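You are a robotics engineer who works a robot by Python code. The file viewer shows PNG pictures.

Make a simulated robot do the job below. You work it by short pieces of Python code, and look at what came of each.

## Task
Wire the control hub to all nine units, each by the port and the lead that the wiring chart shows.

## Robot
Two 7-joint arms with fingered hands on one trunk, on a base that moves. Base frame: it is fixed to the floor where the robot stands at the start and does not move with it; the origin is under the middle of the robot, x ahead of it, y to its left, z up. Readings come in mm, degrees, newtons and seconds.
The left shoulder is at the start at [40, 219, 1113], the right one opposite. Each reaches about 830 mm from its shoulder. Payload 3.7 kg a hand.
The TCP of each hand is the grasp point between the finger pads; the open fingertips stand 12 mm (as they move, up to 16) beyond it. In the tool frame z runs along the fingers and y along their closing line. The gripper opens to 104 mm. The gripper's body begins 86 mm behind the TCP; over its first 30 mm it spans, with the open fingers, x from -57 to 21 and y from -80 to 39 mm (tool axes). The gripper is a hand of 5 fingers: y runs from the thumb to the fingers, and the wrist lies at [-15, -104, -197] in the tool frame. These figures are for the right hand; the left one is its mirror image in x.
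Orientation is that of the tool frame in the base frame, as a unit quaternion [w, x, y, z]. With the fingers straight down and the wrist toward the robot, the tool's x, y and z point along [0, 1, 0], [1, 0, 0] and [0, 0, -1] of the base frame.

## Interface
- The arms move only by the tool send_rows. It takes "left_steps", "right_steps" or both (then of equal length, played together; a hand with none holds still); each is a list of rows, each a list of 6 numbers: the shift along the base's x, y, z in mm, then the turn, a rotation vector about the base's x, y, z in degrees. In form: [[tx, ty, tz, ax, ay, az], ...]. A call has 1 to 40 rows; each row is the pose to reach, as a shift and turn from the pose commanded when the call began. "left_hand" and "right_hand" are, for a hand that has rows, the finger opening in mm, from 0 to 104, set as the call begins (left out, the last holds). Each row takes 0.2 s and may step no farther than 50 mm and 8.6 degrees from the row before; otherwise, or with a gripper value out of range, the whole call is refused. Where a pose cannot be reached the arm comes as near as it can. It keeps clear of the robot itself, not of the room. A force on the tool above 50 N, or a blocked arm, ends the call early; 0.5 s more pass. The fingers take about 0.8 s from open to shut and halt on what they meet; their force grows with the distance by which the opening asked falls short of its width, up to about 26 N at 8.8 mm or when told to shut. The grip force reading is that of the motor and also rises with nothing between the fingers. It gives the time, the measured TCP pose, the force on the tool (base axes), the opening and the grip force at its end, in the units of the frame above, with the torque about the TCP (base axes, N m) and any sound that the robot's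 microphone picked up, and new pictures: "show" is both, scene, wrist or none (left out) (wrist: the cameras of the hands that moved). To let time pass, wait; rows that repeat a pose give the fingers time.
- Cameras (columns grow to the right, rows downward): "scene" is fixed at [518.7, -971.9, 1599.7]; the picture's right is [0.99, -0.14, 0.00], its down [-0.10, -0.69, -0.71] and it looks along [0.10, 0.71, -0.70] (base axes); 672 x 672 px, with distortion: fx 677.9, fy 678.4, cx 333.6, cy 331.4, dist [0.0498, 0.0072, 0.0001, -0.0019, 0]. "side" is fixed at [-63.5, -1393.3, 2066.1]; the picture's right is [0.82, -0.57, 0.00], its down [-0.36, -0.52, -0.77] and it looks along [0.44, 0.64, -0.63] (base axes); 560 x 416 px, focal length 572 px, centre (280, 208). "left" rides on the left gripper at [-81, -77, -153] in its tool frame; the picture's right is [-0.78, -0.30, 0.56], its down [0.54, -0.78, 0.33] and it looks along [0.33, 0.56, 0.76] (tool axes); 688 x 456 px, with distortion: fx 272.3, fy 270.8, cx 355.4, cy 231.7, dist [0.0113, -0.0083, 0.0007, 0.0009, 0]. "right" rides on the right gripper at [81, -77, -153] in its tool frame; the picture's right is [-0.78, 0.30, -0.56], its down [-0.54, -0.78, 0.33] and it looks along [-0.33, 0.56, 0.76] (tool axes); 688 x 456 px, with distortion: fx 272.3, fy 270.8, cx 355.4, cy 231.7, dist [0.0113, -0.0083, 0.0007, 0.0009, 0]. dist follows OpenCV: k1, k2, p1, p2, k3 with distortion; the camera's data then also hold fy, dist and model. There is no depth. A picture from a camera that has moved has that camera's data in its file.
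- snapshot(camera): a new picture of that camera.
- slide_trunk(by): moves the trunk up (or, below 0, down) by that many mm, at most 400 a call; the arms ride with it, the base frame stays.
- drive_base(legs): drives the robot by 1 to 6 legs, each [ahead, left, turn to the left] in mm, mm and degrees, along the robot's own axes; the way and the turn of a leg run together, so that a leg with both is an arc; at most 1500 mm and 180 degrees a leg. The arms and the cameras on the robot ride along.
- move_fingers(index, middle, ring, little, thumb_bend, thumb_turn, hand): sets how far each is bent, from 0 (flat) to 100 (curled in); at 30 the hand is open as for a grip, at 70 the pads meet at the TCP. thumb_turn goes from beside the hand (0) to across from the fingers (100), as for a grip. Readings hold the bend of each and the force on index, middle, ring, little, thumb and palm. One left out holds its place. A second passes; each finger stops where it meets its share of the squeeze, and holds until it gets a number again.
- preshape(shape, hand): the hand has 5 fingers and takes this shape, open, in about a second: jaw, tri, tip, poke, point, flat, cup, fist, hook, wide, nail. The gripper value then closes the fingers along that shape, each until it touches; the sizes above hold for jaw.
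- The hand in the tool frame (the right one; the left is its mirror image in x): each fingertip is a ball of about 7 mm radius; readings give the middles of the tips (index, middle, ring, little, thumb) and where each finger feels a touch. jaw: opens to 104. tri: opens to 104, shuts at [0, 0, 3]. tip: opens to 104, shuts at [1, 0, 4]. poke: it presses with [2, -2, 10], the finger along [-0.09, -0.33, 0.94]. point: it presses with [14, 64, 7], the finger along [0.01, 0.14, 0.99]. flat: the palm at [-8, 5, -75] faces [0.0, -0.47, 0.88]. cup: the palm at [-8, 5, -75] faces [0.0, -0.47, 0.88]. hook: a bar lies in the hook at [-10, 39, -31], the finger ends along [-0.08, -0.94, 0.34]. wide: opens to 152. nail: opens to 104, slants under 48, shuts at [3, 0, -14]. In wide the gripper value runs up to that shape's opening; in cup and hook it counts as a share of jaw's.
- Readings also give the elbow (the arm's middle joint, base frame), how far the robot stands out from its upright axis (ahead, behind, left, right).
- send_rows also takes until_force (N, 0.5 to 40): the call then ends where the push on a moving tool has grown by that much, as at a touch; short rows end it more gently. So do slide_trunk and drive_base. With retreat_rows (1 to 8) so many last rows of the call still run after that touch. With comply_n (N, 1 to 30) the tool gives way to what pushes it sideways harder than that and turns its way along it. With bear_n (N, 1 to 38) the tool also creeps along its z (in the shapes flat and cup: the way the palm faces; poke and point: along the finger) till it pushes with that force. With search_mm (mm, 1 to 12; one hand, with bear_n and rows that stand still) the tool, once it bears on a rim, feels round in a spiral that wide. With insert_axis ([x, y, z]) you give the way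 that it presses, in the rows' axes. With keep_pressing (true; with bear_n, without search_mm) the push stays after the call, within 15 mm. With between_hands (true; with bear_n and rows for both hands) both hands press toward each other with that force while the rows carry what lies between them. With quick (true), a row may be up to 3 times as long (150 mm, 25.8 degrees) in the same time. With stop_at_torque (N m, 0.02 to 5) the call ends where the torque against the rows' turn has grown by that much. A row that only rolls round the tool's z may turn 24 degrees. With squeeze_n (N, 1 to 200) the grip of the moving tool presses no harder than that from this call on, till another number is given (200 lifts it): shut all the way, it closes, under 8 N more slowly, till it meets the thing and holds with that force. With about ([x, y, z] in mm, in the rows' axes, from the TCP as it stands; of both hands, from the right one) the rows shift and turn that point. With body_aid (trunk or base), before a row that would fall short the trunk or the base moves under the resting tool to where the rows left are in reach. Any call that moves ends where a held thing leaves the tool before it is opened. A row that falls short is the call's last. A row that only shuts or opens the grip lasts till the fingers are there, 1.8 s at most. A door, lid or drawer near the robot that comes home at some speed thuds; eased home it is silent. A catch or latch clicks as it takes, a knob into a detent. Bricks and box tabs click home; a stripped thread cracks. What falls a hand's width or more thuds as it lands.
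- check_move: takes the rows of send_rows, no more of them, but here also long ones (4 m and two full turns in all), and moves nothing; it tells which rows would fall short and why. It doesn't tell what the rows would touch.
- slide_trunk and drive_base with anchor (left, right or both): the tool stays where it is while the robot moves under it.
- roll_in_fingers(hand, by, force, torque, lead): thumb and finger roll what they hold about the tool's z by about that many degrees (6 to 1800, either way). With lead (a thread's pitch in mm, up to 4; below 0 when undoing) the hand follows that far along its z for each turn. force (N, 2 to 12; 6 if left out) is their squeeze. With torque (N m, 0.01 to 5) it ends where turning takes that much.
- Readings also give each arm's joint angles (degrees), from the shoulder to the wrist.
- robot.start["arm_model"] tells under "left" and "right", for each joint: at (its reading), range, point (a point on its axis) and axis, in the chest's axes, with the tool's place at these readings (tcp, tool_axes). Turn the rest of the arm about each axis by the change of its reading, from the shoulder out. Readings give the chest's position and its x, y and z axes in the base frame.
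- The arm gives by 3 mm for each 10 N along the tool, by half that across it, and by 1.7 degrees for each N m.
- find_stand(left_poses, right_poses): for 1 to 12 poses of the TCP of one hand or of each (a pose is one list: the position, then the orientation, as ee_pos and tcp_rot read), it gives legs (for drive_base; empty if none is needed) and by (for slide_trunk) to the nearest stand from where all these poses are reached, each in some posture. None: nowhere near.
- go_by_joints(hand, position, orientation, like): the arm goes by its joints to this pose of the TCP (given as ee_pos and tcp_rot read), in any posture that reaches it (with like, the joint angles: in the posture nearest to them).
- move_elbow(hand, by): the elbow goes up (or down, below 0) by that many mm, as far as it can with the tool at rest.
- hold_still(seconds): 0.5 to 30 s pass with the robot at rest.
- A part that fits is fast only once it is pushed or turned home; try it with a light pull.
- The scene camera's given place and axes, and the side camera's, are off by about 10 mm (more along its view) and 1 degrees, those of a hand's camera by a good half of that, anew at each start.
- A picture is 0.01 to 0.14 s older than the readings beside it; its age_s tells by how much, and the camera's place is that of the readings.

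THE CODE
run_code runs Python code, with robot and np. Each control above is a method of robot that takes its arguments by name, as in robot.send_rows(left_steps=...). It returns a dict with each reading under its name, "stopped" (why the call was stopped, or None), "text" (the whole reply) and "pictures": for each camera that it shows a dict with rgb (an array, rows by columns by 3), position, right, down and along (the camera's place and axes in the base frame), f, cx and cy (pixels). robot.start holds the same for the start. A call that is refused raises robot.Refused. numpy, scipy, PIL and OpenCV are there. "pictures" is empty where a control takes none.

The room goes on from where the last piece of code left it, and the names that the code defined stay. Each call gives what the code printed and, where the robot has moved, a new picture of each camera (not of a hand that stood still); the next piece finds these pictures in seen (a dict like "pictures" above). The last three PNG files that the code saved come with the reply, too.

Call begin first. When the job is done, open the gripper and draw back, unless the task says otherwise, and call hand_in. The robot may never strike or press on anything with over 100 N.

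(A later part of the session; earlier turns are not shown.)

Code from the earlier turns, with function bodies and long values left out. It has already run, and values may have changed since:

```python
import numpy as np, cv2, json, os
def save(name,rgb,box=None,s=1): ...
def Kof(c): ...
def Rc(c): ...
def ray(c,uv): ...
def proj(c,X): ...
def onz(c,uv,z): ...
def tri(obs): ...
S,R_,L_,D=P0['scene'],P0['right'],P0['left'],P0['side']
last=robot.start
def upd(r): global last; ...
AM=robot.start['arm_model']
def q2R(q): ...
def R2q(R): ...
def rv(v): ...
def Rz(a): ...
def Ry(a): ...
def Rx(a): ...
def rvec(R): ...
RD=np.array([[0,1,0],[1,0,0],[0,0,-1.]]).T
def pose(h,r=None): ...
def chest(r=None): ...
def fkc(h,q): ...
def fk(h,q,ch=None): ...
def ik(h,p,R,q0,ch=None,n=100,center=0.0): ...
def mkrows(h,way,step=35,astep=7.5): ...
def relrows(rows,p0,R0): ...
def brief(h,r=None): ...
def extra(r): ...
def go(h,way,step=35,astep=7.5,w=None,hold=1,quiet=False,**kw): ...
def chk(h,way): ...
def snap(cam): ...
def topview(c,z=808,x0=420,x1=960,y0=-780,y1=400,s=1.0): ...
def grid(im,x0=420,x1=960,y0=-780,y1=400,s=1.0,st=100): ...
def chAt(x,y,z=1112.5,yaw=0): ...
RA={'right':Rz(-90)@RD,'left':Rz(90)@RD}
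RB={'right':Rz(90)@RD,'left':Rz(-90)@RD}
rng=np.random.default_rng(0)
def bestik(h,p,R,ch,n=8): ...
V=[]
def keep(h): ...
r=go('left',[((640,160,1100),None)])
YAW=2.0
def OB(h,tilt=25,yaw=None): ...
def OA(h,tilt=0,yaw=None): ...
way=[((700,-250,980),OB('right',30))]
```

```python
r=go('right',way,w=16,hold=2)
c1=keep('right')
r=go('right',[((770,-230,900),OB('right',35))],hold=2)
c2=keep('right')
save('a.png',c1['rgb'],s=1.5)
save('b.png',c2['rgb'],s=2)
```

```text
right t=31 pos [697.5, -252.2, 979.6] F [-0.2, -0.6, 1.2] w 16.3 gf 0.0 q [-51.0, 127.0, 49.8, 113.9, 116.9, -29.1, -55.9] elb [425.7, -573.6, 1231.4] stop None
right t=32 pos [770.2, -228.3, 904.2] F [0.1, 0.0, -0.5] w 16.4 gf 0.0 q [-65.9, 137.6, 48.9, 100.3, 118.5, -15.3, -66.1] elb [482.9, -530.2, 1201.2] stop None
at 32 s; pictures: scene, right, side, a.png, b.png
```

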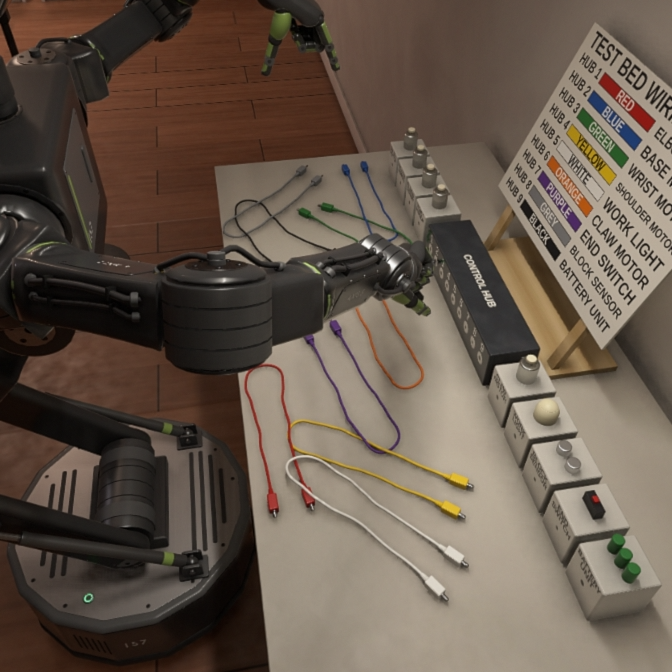

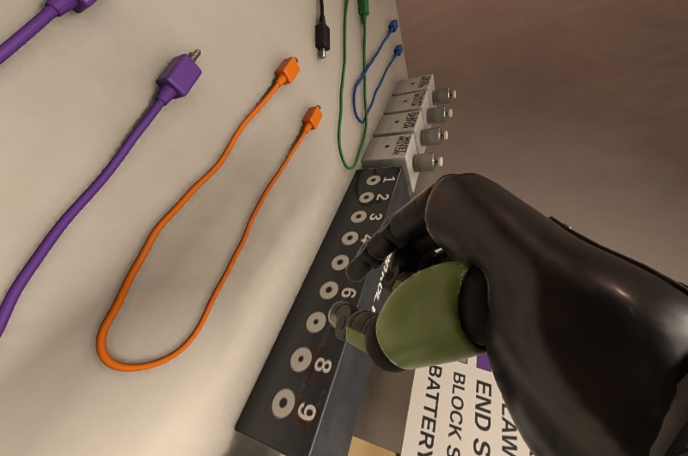

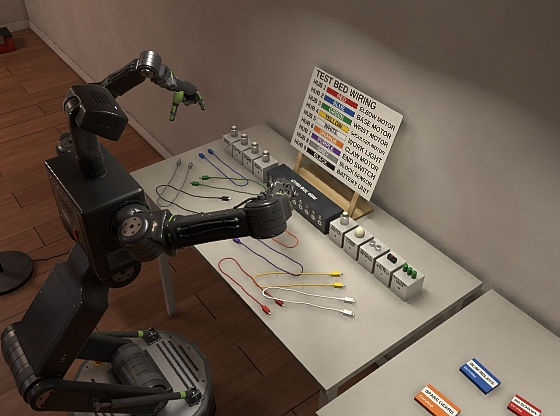

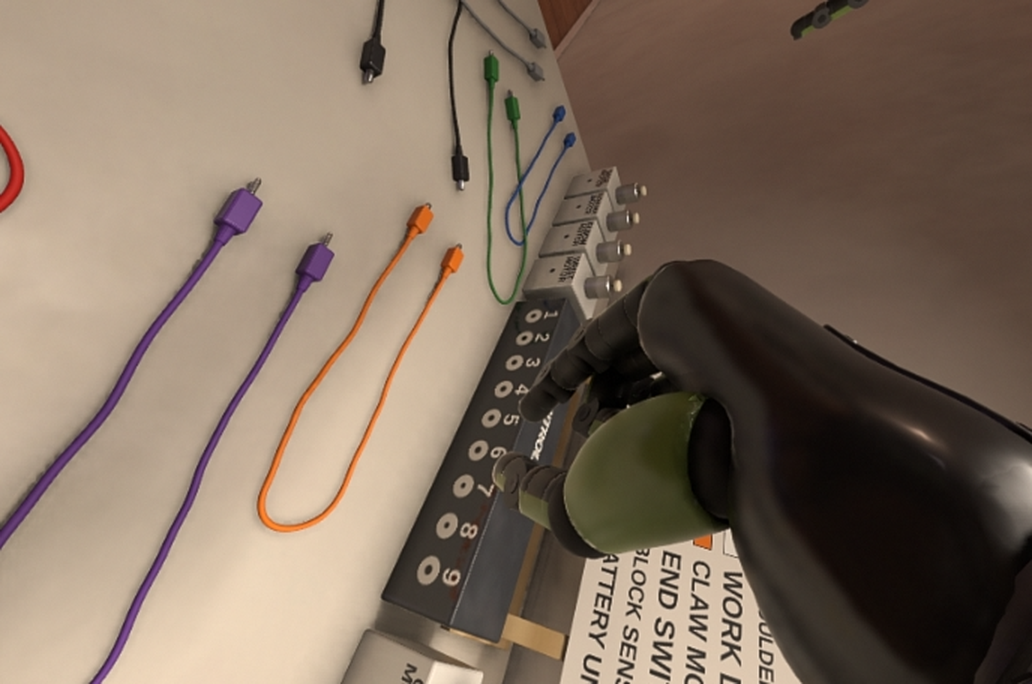

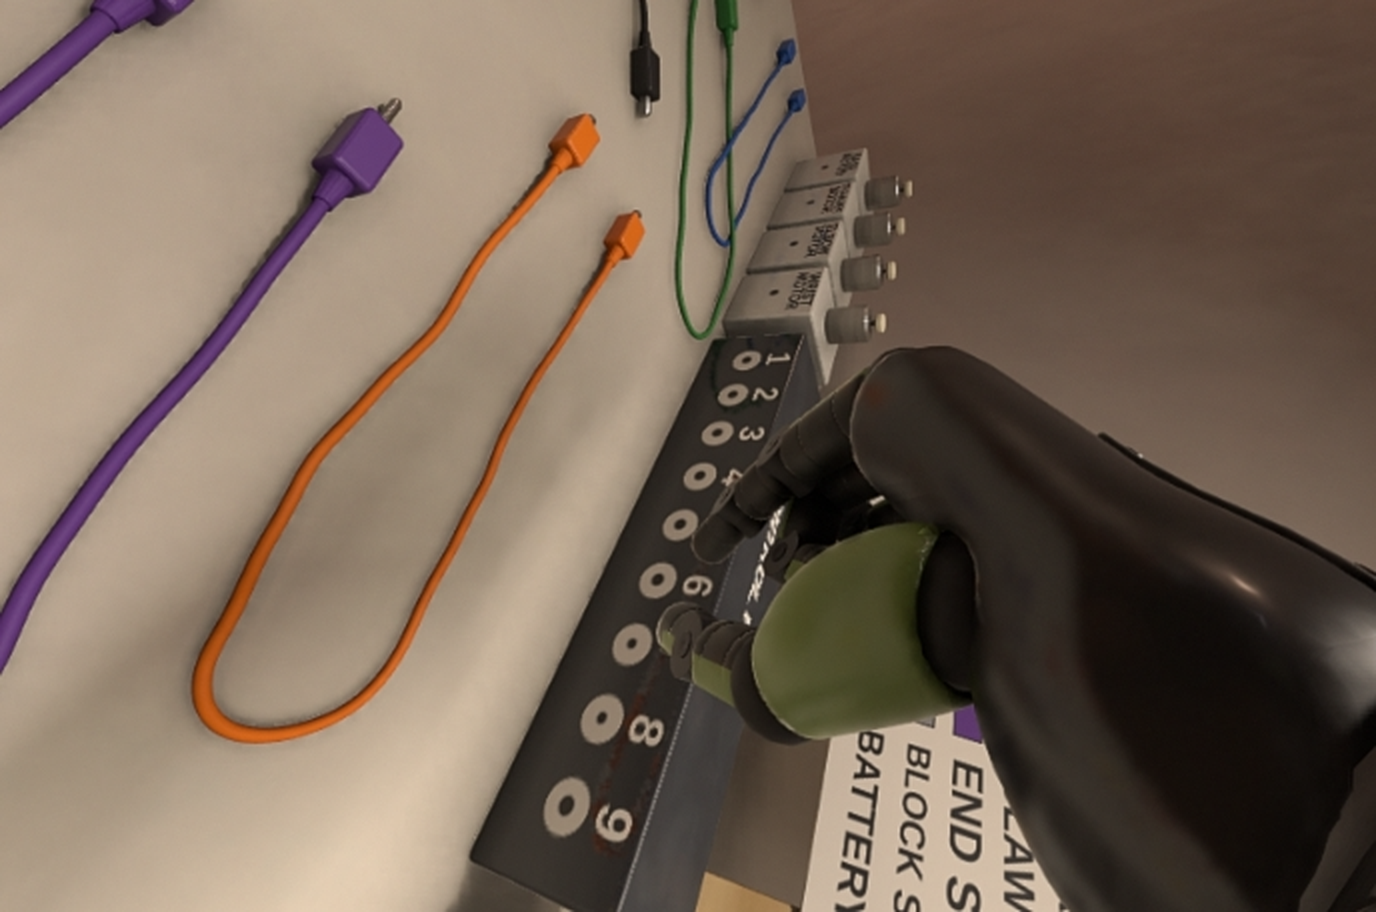

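```python
o1=np.array([(534,316),(525,338),(515,362),(504,389),(491,418),(478,450),(464,486),(447,526),(428,570)])/1.5
o2=np.array([(746,360),(733,394),(717,433),(699,476),(680,525),(658,580),(631,644),(601,719),(567,806)])/2
for a,b in zip(o1,o2): print(*tri([(c1,a-.2),(c2,b-.25)]))
r=go('right',[((700,-260,1000),OB('right',30))])
b=bestik('right',np.array([700,-260,1000]),OB('right',30),chest(),12)
for m,q,e in b: print(round(m),np.round(q),np.round(e))
```

```text
[841.6 -29.4 838.3] [array([0., 0.]), array([-0. , -0.1])]
[841.5 -64.5 839.4] [array([0.1, 0.1]), array([-0.1, -0.1])]
[845.3 -96.4 837.2] [array([0.1, 0.2]), array([-0.2, -0.3])]
[ 846.6 -131.3  836.8] [array([0. , 0.1]), array([-0. , -0.1])]
[ 840.7 -170.3  841.5] [array([0.1, 0.3]), array([-0.1, -0.5])]
[ 840.4 -204.6  842.5] [array([0. , 0.3]), array([-0. , -0.4])]
[ 849.2 -235.9  837. ] [array([-0. ,  0.2]), array([ 0. , -0.2])]
[ 845.5 -271.9  840.2] [array([-0.1,  0.1]), array([ 0.1, -0.1])]
[ 840.6 -306.1  844.2] [array([ 0.1, -0.2]), array([-0.2,  0.2])]
right t=36 pos [702.0, -260.2, 996.5] F [0.5, -1.1, 0.3] w 16.4 gf 0.0 q [-48.1, 126.5, 49.1, 112.4, 121.7, -31.3, -59.6] elb [420.0, -574.4, 1236.5] stop None
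32 [ 89.  60. -76. 112.  98. -56. -48.] [ 438. -590. 1115.]
32 [ 82.  58. -67. 112. -85.  60. 133.] [ 441. -587. 1096.]
32 [ 74.  56. -57. 112.  92. -65. -47.] [ 446. -580. 1071.]
32 [ 71.  55. -53. 112.  90. -68. -47.] [ 449. -576. 1060.]
32 [ 59.  47. -35. 112.  83. -80. -48.] [ 460. -549. 1010.]
32 [ 57.  45. -32. 112.  82. -82. -48.] [ 462. -543. 1002.]
19 [-47. 127.  48. 112. 123. -31. -61.] [ 417. -573. 1239.]
17 [-49. 126.  50. 112. 121. -32. -60.] [ 418. -575. 1233.]
15 [-40. 132.  37. 112. -43.  25. 108.] [ 413. -555. 1273.]
14 [ 133.   53. -133.  112.  -56.   31.  118.] [ 417. -571. 1242.]
6 [-32. 141.  23. 112. -10.  20.  81.] [ 408. -519. 1317.]
at 36 s; pictures: scene, right, side
```

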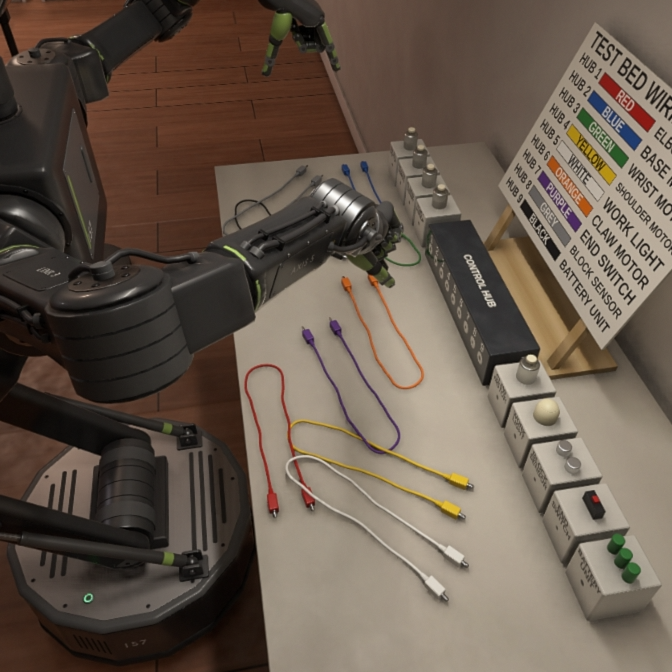

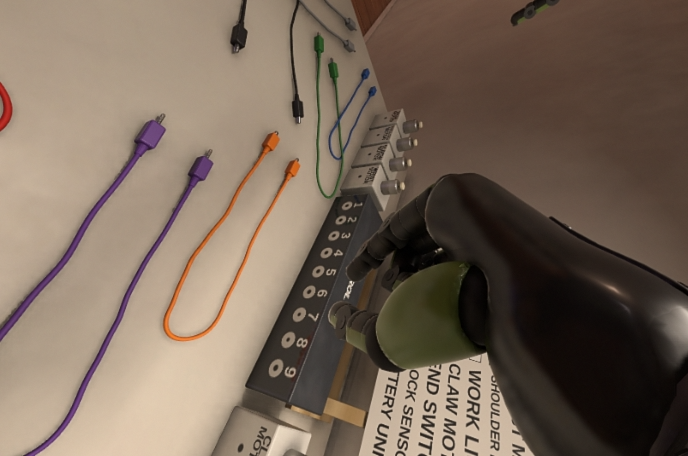

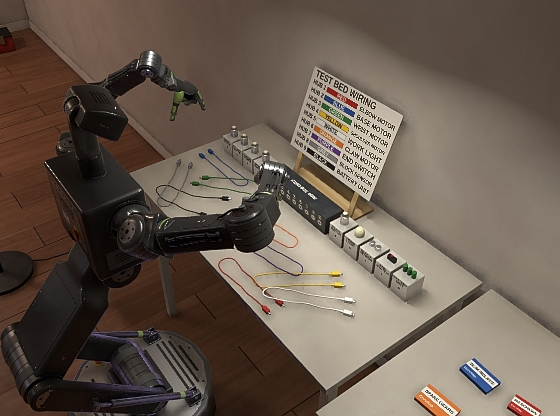

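```python
keep('right')
r=go('right',[((680,-280,1080),OB('right',20))])
p=np.array([680,-280,1080.]);R=OB('right',20)
q,e,ea,pts=ik('right',p,R,[82,58,-70,112,95,-60,-47]);print(q,e,ea)
try:
    r=upd(robot.go_by_joints(hand='right',position=p.tolist(),orientation=R2q(R),like=q.tolist())); extra(r); brief('right')
except robot.Refused as ex: print(ex)
```

```text
right t=39 pos [679.4, -281.2, 1078.7] F [0.1, 0.1, -1.2] w 16.4 gf 0.0 q [-42.1, 125.8, 56.6, 103.0, 136.8, -54.2, -62.0] elb [403.9, -573.6, 1252.8] stop None
[ 93.8  55.5 -64.9 102.2 109.8 -77.1 -45.9] 9.89773177574888e-06 1.6922297446374562e-06
right t=44 pos [680.2, -280.2, 1079.6] F [0.3, -0.2, 0.0] w 16.4 gf 0.0 q [85.4, 55.0, -57.0, 104.8, 105.4, -78.6, -44.7] elb [457.4, -572.8, 1129.7] stop None
at 44 s; pictures: scene, right, side
```

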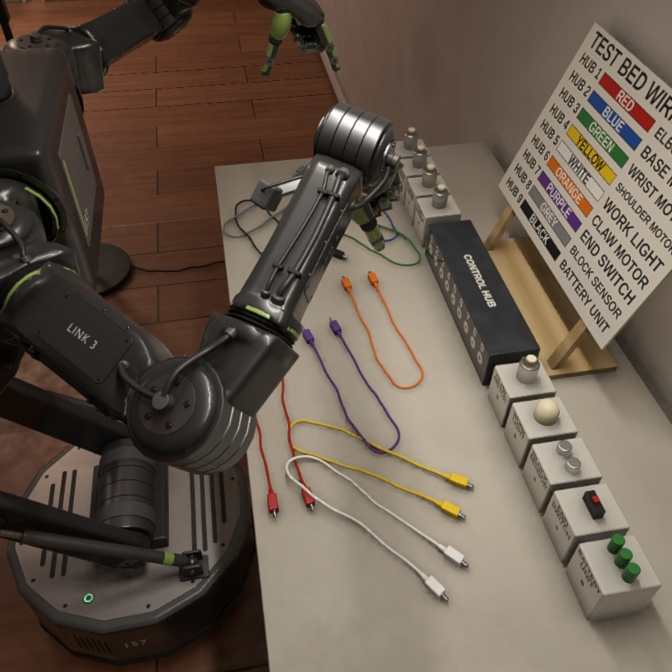

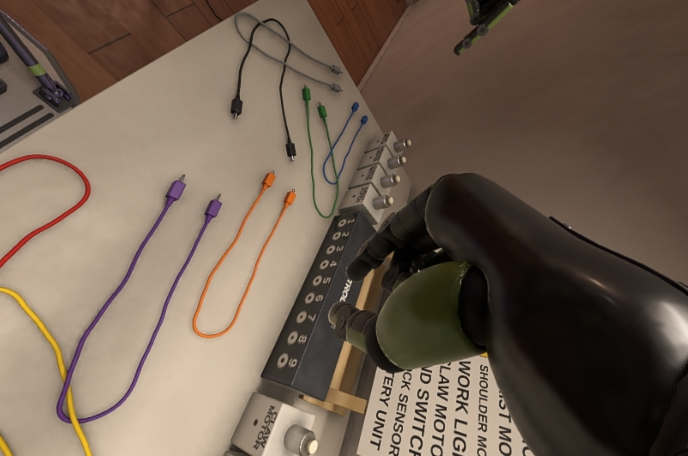

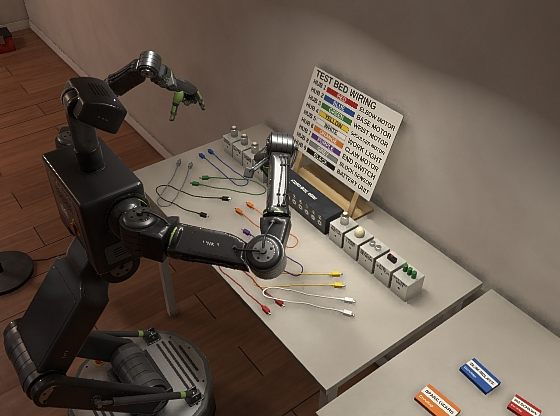

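```python
keep('right')
i0=len(V)
for p,R in [((750,-330,920),OB('right',35,-20)),((760,-450,900),OB('right',40,-10)),((760,-580,900),OB('right',35,0)),((740,-640,920),OB('right',35,-25)),((740,-380,930),Rz(-50)@OB('right',30)),((750,-200,910),OB('right',40,-25)),((760,-110,900),OB('right',35,5))]:
    r=go('right',[(p,R)],hold=3); keep('right')
def mosaic(cs,nc=2,s=1):
    ims=[c['rgb'] if isinstance(c,dict) else c for c in cs]
    while len(ims)%nc: ims.append(np.zeros_like(ims[0]))
    return np.vstack([np.hstack(ims[i:i+nc]) for i in range(0,len(ims),nc)])
save('a.png',mosaic(V[i0:i0+4]));save('b.png',mosaic(V[i0+4:]))
```

```text
right t=48 pos [752.6, -328.5, 919.0] F [0.3, 0.4, 1.1] w 16.4 gf 0.1 q [64.6, 61.9, -66.5, 111.9, 62.7, -48.4, -27.3] elb [415.9, -600.5, 1069.2] stop None
right t=50 pos [759.4, -449.6, 899.4] F [0.2, 0.6, 0.3] w 16.4 gf 0.0 q [56.6, 74.9, -62.8, 98.1, 103.4, -36.8, -82.4] elb [351.7, -632.3, 1085.3] stop None
right t=51 pos [760.0, -580.7, 904.1] F [1.2, 1.1, 0.4] w 16.4 gf 0.2 q [60.0, 71.3, -57.6, 64.3, 125.1, -67.3, -119.5] elb [371.9, -624.8, 1080.9] stop None
right t=53 pos [740.3, -639.7, 916.8] F [-0.6, 0.3, 1.3] w 16.4 gf 0.0 q [54.8, 83.3, -58.3, 77.2, 121.1, -46.7, -96.9] elb [313.8, -647.8, 1109.8] stop None
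right t=55 pos [738.9, -382.0, 929.4] F [-0.3, -0.1, -0.3] w 16.4 gf 0.1 q [63.4, 62.9, -62.7, 116.4, 47.7, -65.2, 4.8] elb [411.8, -603.7, 1069.2] stop None
right t=58 pos [750.1, -200.0, 910.7] F [-0.9, -0.3, -0.8] w 16.4 gf 0.2 q [64.8, 40.2, -71.2, 114.7, 33.1, -64.6, -0.8] elb [489.3, -516.6, 1031.6] stop None
right t=59 pos [759.5, -111.4, 900.8] F [0.0, 0.0, 0.7] w 16.4 gf 0.0 q [70.7, 32.4, -75.4, 97.3, 68.0, -46.8, -41.2] elb [519.8, -479.9, 1048.0] stop None
at 59 s; pictures: scene, right, side, a.png, b.png
```

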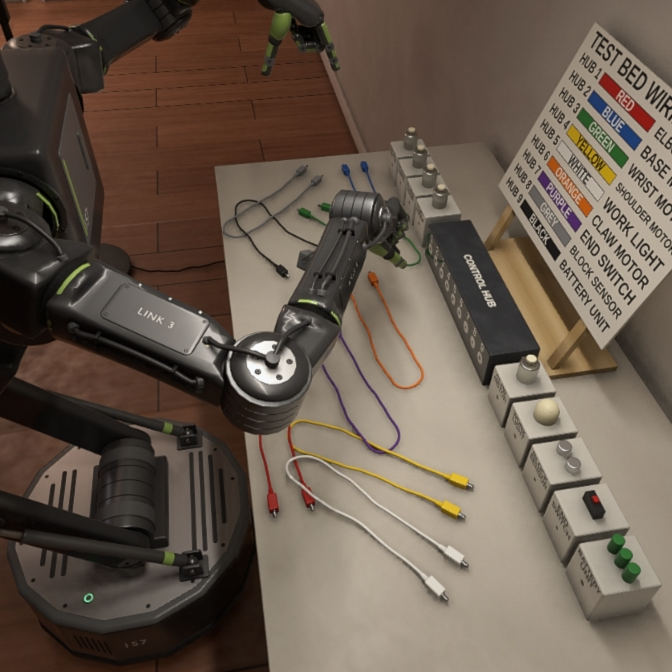

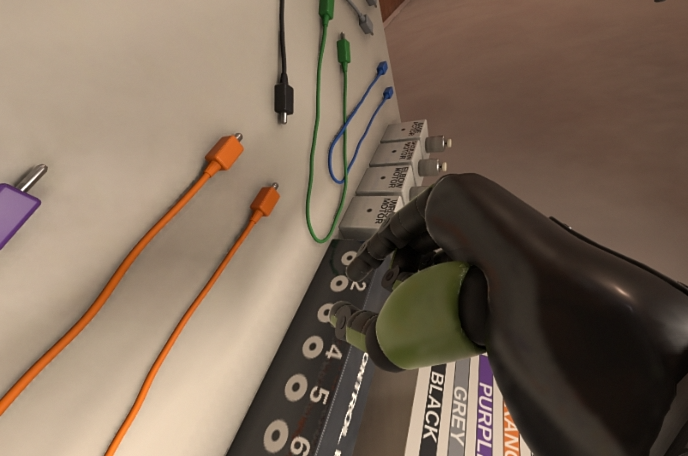

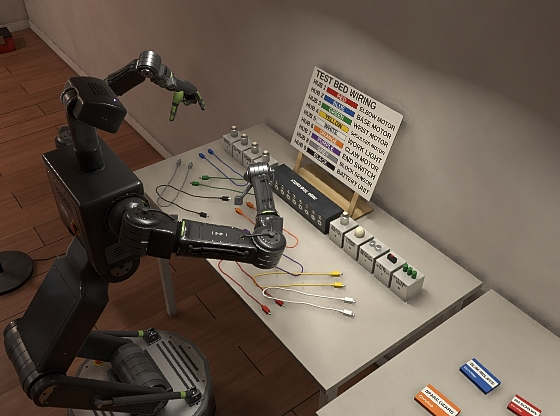

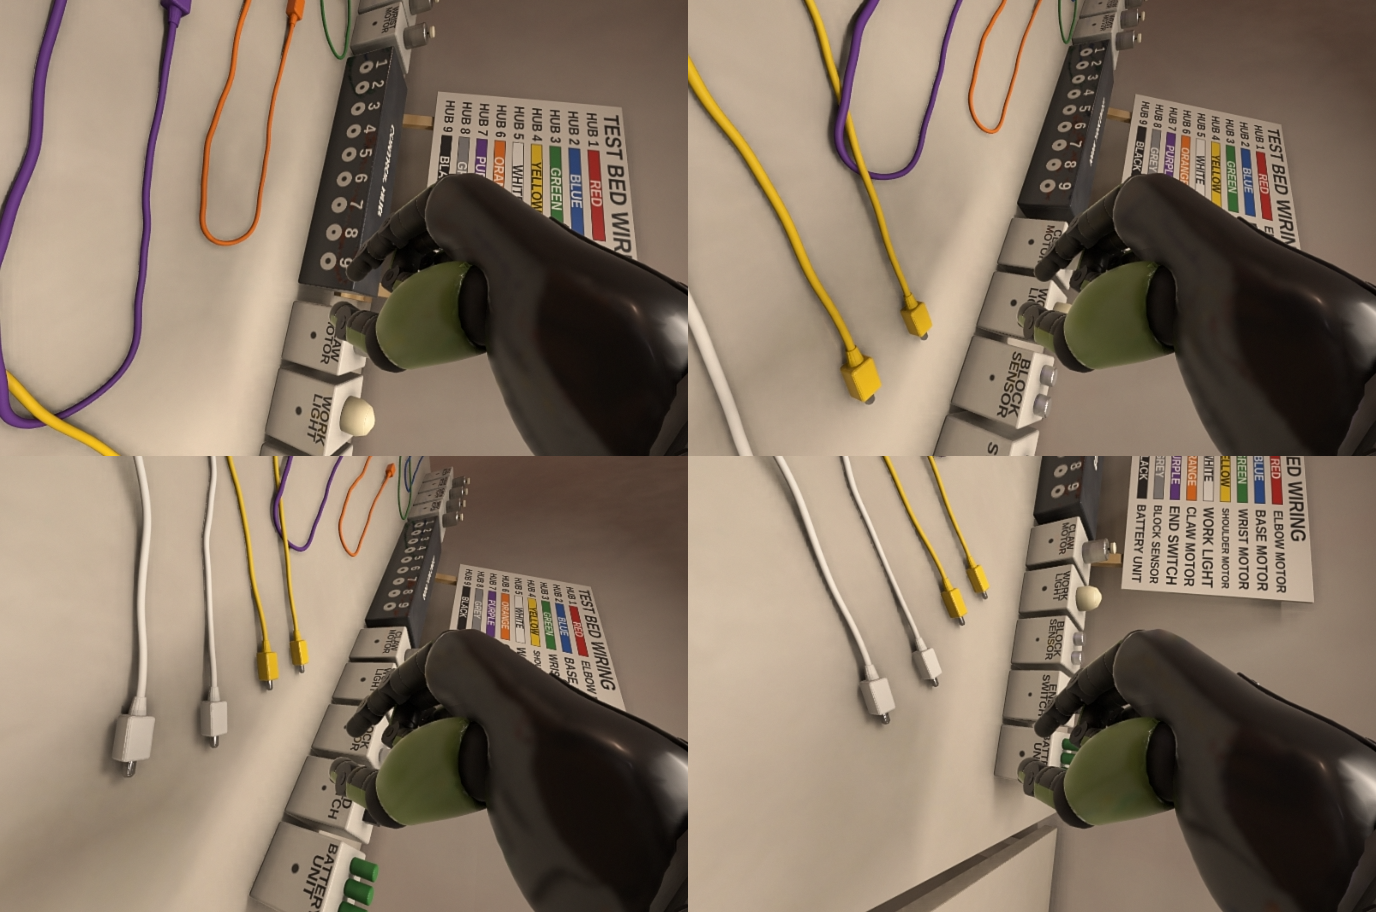

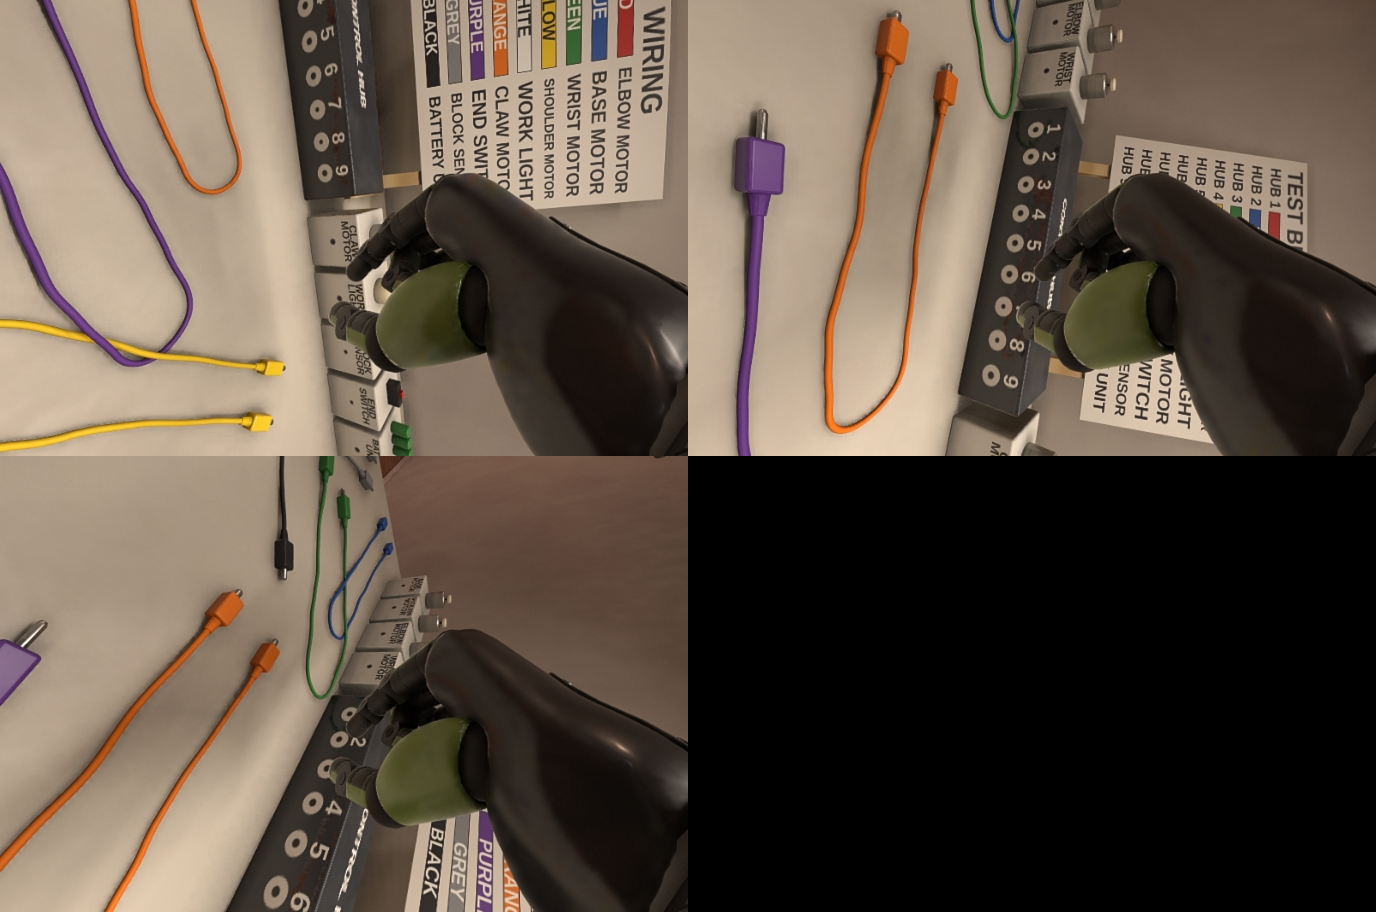

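```python
r=go('right',[((740,-200,960),OB('right',30)),((690,-450,1050),OB('right',20))],hold=2); keep('right')
r=go('left',[((690,100,1020),OB('left',25))],w=16,hold=2); keep('left')
i1=len(V)
for p,R in [((740,220,910),OB('left',38,15)),((745,120,900),OB('left',38,10)),((740,20,920),OB('left',38,28)),((750,-100,910),OB('left',35,10)),((740,60,930),Rz(50)@OB('left',30)),((730,250,920),OB('left',35,30))]:
    r=go('left',[(p,R)],hold=3); keep('left')
save('a.png',mosaic(V[i1:i1+4]));save('b.png',mosaic(V[i1+4:]))
```

```text
right t=65 pos [690.0, -450.7, 1049.4] F [0.0, 0.8, -0.1] w 16.4 gf 0.0 q [78.9, 71.1, -55.2, 90.1, 116.0, -84.9, -74.5] elb [379.9, -625.1, 1120.8] stop None
left t=68 pos [691.4, 97.3, 1023.3] F [0.0, 0.5, -0.6] w 15.8 gf 0.0 q [66.8, 54.3, -43.9, 106.1, 94.8, -76.7, -52.2] elb [415.9, 358.4, 1068.8] stop None
left t=70 pos [738.2, 224.4, 910.9] F [-0.4, -0.4, 0.2] w 15.8 gf 0.0 q [44.9, 67.9, -43.3, 101.0, 88.2, -47.0, -68.9] elb [330.6, 395.3, 1049.6] stop None
left t=72 pos [745.4, 114.8, 898.3] F [-0.7, -0.4, -0.6] w 15.8 gf 0.0 q [48.7, 56.0, -49.2, 106.4, 71.9, -49.2, -54.7] elb [378.0, 367.0, 1016.9] stop None
left t=73 pos [740.0, 20.7, 919.8] F [-0.2, 0.0, -0.9] w 15.8 gf 0.0 q [52.5, 38.3, -52.8, 115.0, 36.8, -69.8, -14.6] elb [443.5, 291.8, 985.3] stop None
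left t=75 pos [751.3, -100.4, 906.8] F [0.1, 0.1, -0.1] w 15.8 gf 0.1 q [57.7, 23.8, -58.6, 101.7, 46.5, -63.8, -28.8] elb [490.3, 225.1, 982.0] stop None
left t=77 pos [739.3, 62.5, 933.8] F [0.7, 0.0, -0.7] w 15.8 gf 0.1 q [54.6, 34.9, -49.2, 113.3, 31.1, -87.3, 4.7] elb [457.6, 280.0, 987.3] stop None
left t=80 pos [729.9, 248.9, 918.5] F [-0.2, -0.2, -0.4] w 15.8 gf 0.0 q [40.4, 69.0, -37.2, 105.5, 73.6, -49.8, -45.8] elb [320.3, 400.5, 1050.5] stop None
at 80 s; pictures: scene, right, left, side, a.png, b.png
```

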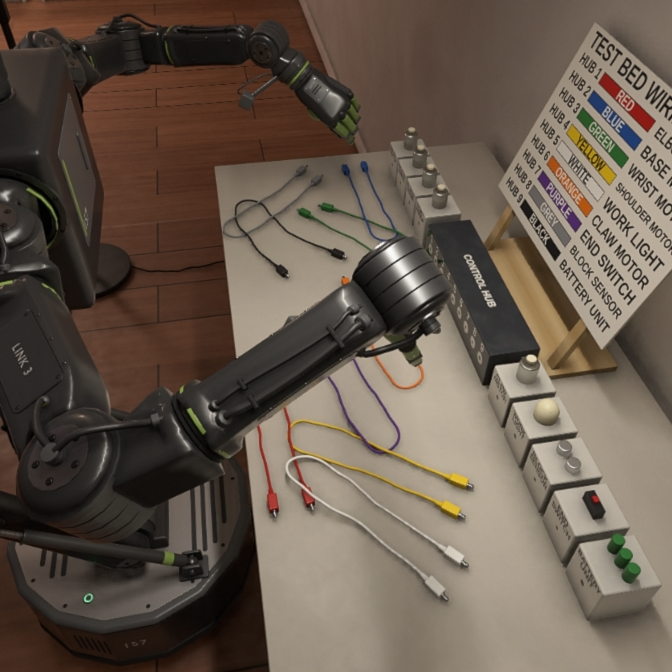

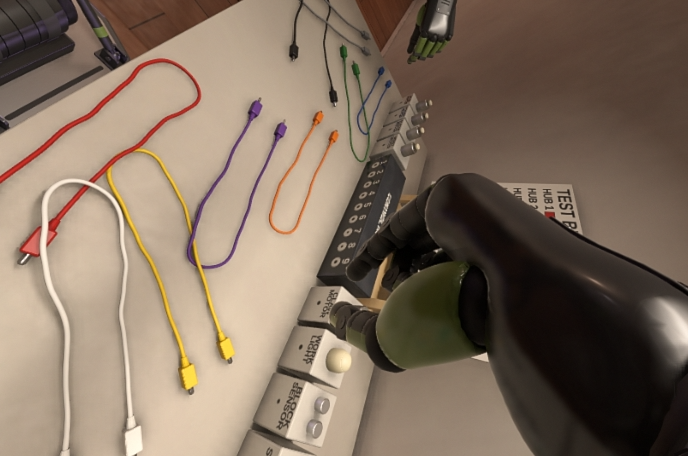

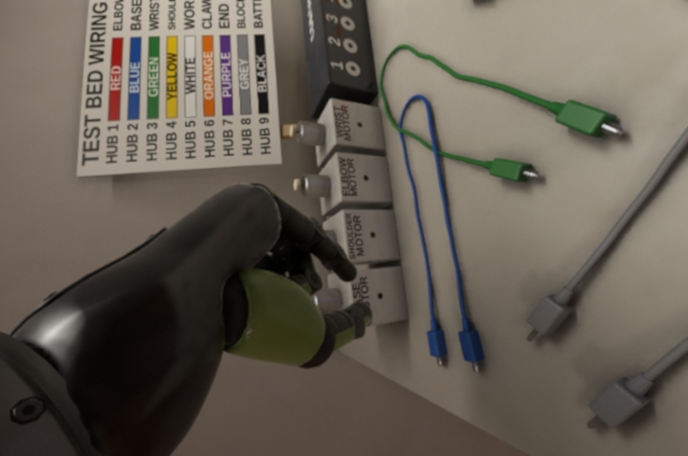

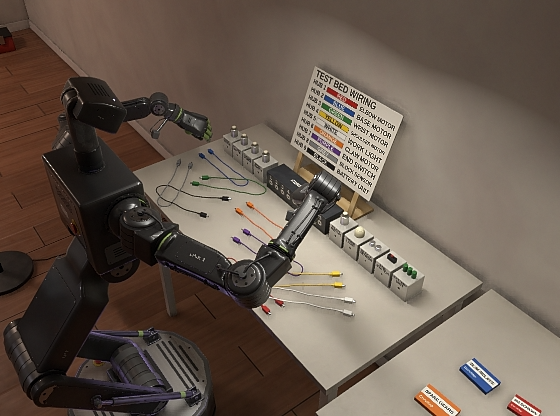

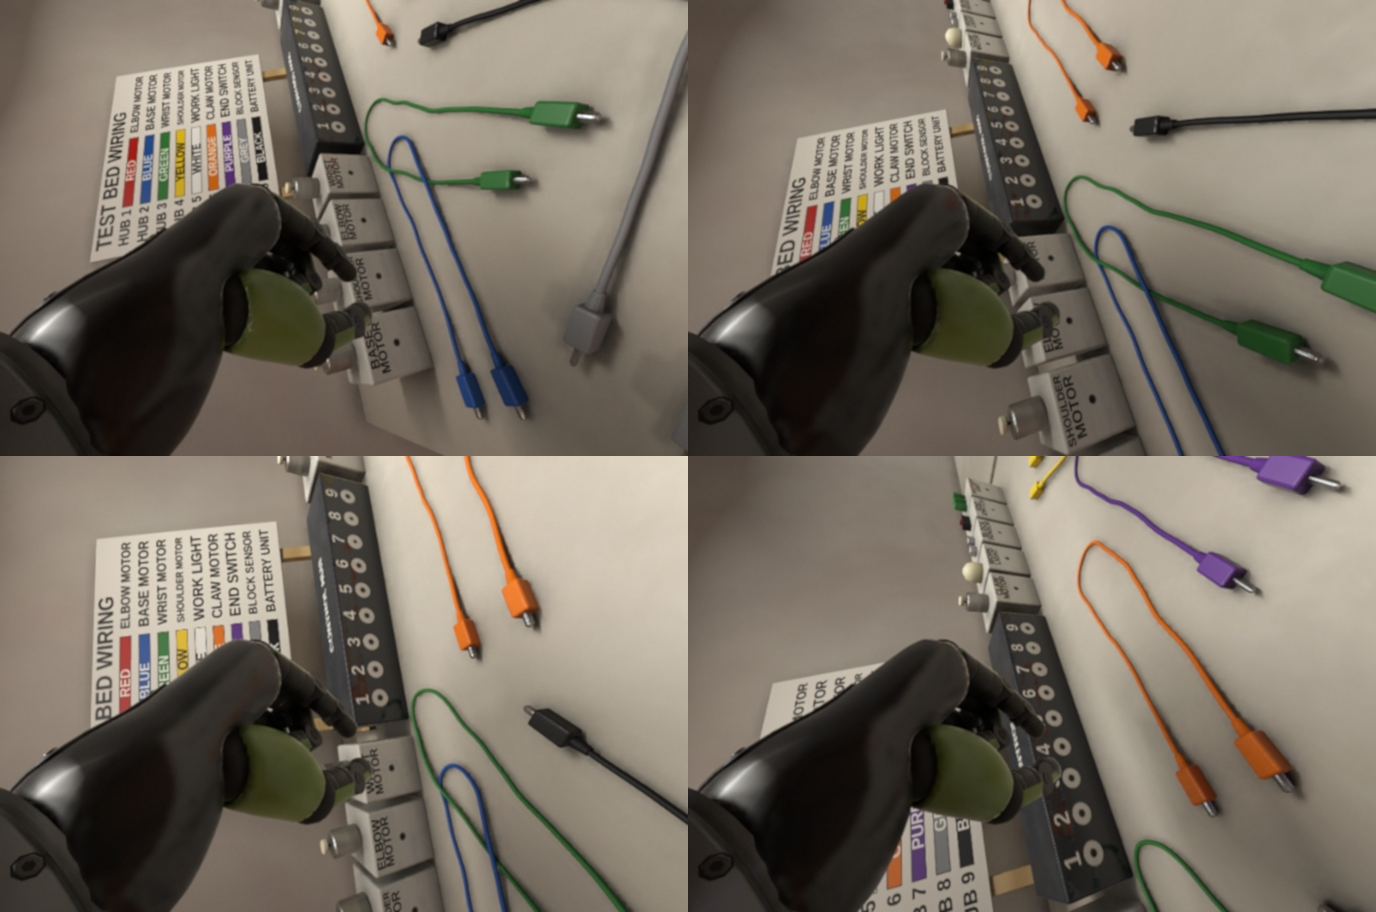

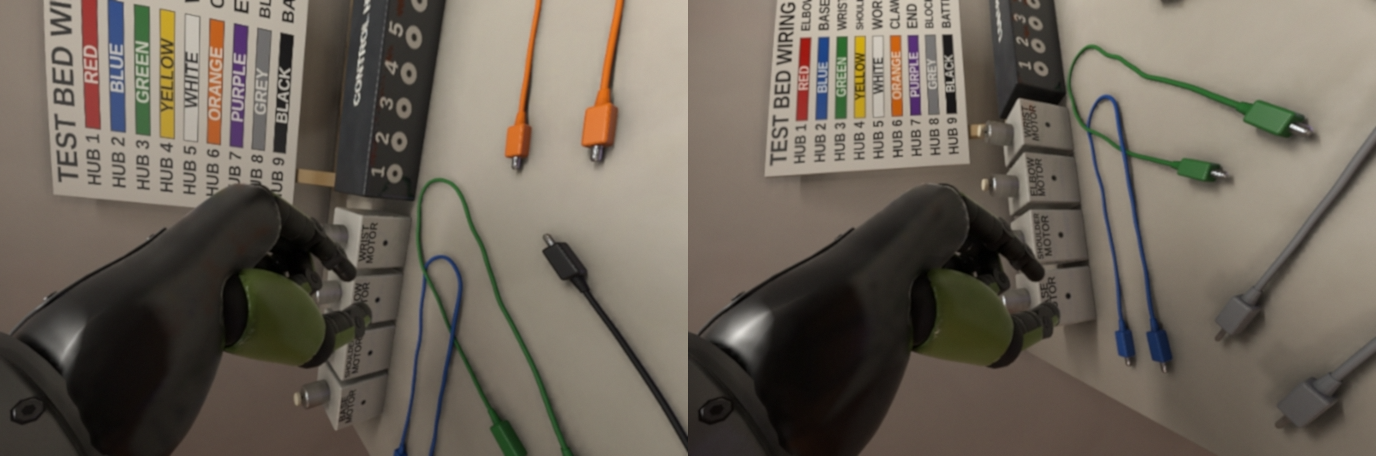

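```python
print('wrist',tri([(V[i1+2],(391,768-456)),(V[i1+4],(385,243)),(V[i1+1],(1050-688,258))]))
print('base',tri([(V[i1],(397,342)),(V[i1+5],(1068-688,296))]))
print('claw',tri([(V[i0],(312,334)),(V[i0+4],(332,241))]))
print('batt',tri([(V[i0+2],(295,868-456)),(V[i0+4],(358,441))]))
c=V[i0]; p,R=c['tcp']
for c in V:
    p,R=c['tcp']; print(c['hand'],R.T@(c['position']-p),np.round(rvec(R.T@Rc(c)),2))
```

```text
wrist (array([839.8,  62.1, 841.8]), [array([ 0.2, -0.3]), array([-0.7,  0.3]), array([ 0.3, -0.3])])
base (array([839.8, 273.3, 836.5]), [array([ 0.8, -0.8]), array([-0.8,  0.6])])
claw (array([ 881.3, -380.8,  815.2]), [array([-1.1, -2.2]), array([1.5, 1.5])])
batt (array([ 872.3, -664.4,  829.4]), [array([-1.2, -0.6]), array([ 0.8, -0. ])])
left [ -80.8  -78.  -154. ] [ -38.6  -38.5 -143.7]
right [  81.6  -74.  -154.7] [-38.9  38.4 143.6]
left [ -81.2  -76.9 -153. ] [ -38.7  -38.4 -143.6]
right [  78.4  -76.4 -153.1] [-38.4  38.6 143.6]
right [  79.2  -78.1 -151.2] [-38.7  38.5 143.5]
right [  80.7  -76.5 -152.6] [-38.9  38.4 143.5]
right [  79.6  -76.4 -152. ] [-38.6  38.8 143.5]
right [  79.4  -77.3 -153.3] [-38.9  38.6 143.6]
right [  79.8  -75.1 -154.4] [-38.5  38.5 143.5]
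right [  79.7  -76.6 -150.8] [-38.6  38.3 143.7]
right [  80.5  -76.4 -152. ] [-38.6  38.5 143.5]
right [  81.7  -75.4 -152.3] [-38.7  38.5 143.5]
right [  79.6  -75.7 -153.9] [-38.5  38.6 143.7]
right [  79.   -76.9 -151.5] [-38.5  38.6 143.7]
right [  79.4  -76.  -153. ] [-38.8  38.3 143.6]
left [ -81.3  -76.7 -152.3] [ -38.8  -38.3 -143.6]
left [ -80.3  -76.9 -153.1] [ -38.6  -38.6 -143.7]
left [ -81.2  -76.4 -152.8] [ -38.4  -38.5 -143.7]
left [ -80.9  -77.3 -152.9] [ -38.8  -38.6 -143.6]
left [ -80.7  -75.6 -153.9] [ -38.7  -38.6 -143.7]
left [ -81.2  -76.  -153.7] [ -38.8  -38.6 -143.6]
left [ -82.4  -76.4 -153.2] [ -38.3  -38.7 -143.7]
at 80 s; pictures: none, as the robot has not moved
```

```python
def fastproj(c,X):
    X=np.asarray(X,float); Yc=(X.reshape(-1,3)-c['position'])@Rc(c); K,d=Kof(c)
    z=np.maximum(Yc[:,2],1e-3)
    x=Yc[:,0]/z;y=Yc[:,1]/z;r2=x*x+y*y;r2c=np.minimum(r2,3.0);k=1+d[0]*r2c+d[1]*r2c*r2c
    u=K[0,0]*(x*k+2*d[2]*x*y+d[3]*(r2c+2*x*x))+K[0,2]; v=K[1,1]*(y*k+d[2]*(r2c+2*y*y)+2*d[3]*x*y)+K[1,2]
    return np.c_[u,v].reshape(X.shape[:-1]+(2,))
proj=fastproj
def patch(c,o,a,b,ha,hb,s=3):
    # picture of the plane through o; columns along a, rows along b
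    A,B=np.meshgrid(np.arange(-int(ha*s),int(ha*s)+1)/s,np.arange(-int(hb*s),int(hb*s)+1)/s)
    uv=proj(c,np.array(o)+A[...,None]*np.array(a)+B[...,None]*np.array(b)).astype(np.float32)
    return cv2.remap(np.ascontiguousarray(c['rgb']),uv[...,0],uv[...,1],cv2.INTER_CUBIC)
NRM=Rz(YAW)@np.array([1.,0,0]); LAT=Rz(YAW)@np.array([0,1.,0]); UP=np.array([0,0,1.])
def templ(kind,s=3):
    h=11 if kind=='h' else 7
    A,B=np.meshgrid(np.arange(-h*s,h*s+1)/s,np.arange(-h*s,h*s+1)/s); r=np.hypot(A,B)
    T=((r>3)&(r<9)) if kind=='h' else (r>3)
    return cv2.GaussianBlur(T.astype(np.float32),(0,0),0.7*s)
def findport(c,X,kind,srch=8,s=3):
    T=templ(kind,s); h=(T.shape[0]-1)/2/s
    u=proj(c,X)
    if not(8<u[0]<c['rgb'].shape[1]-8 and 8<u[1]<c['rgb'].shape[0]-8): return None
    if (X-c['position'])@c['along']<20: return None
    im=patch(c,X,-LAT,-UP,h+srch,h+srch,s).astype(np.float32).mean(2)
    m=cv2.matchTemplate(im,T,cv2.TM_CCOEFF_NORMED)
    j,i=np.unravel_index(np.argmax(m),m.shape)
    if i in(0,m.shape[1]-1) or j in (0,m.shape[0]-1): return None
    sub=lambda a,b,c_:0.5*(a-c_)/(a-2*b+c_-1e-9)
    di=sub(m[j,i-1],m[j,i],m[j,i+1]);dj=sub(m[j-1,i],m[j,i],m[j+1,i])
    a=(i+di-(m.shape[1]-1)/2)/s; b=(j+dj-(m.shape[0]-1)/2)/s
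    Y=X-LAT*a-UP*b
    return proj(c,Y),float(m[j,i]),Y
PORT={}
for i in range(9): PORT['h%d'%(i+1)]=np.array([841+1.19*i,-22-34*i,839.])
for k,y in zip(['wrist','elbow','shoulder','base','claw','light','sensor','switch','battery'],[58,132,206,280,-372,-446,-520,-594,-668]): PORT[k]=np.array([840-0.035*y,y,838.])
ims=[patch(c,PORT['h5'],-LAT,-UP,560,45,1.3) for c in [V[j] for j in (4,i0,i0+1,i0+2,i0+3,i0+4,i0+5,i1,i1+2,i1+4)]]
save('a.png',np.vstack(ims))
```

```text
at 80 s; pictures: a.png
```

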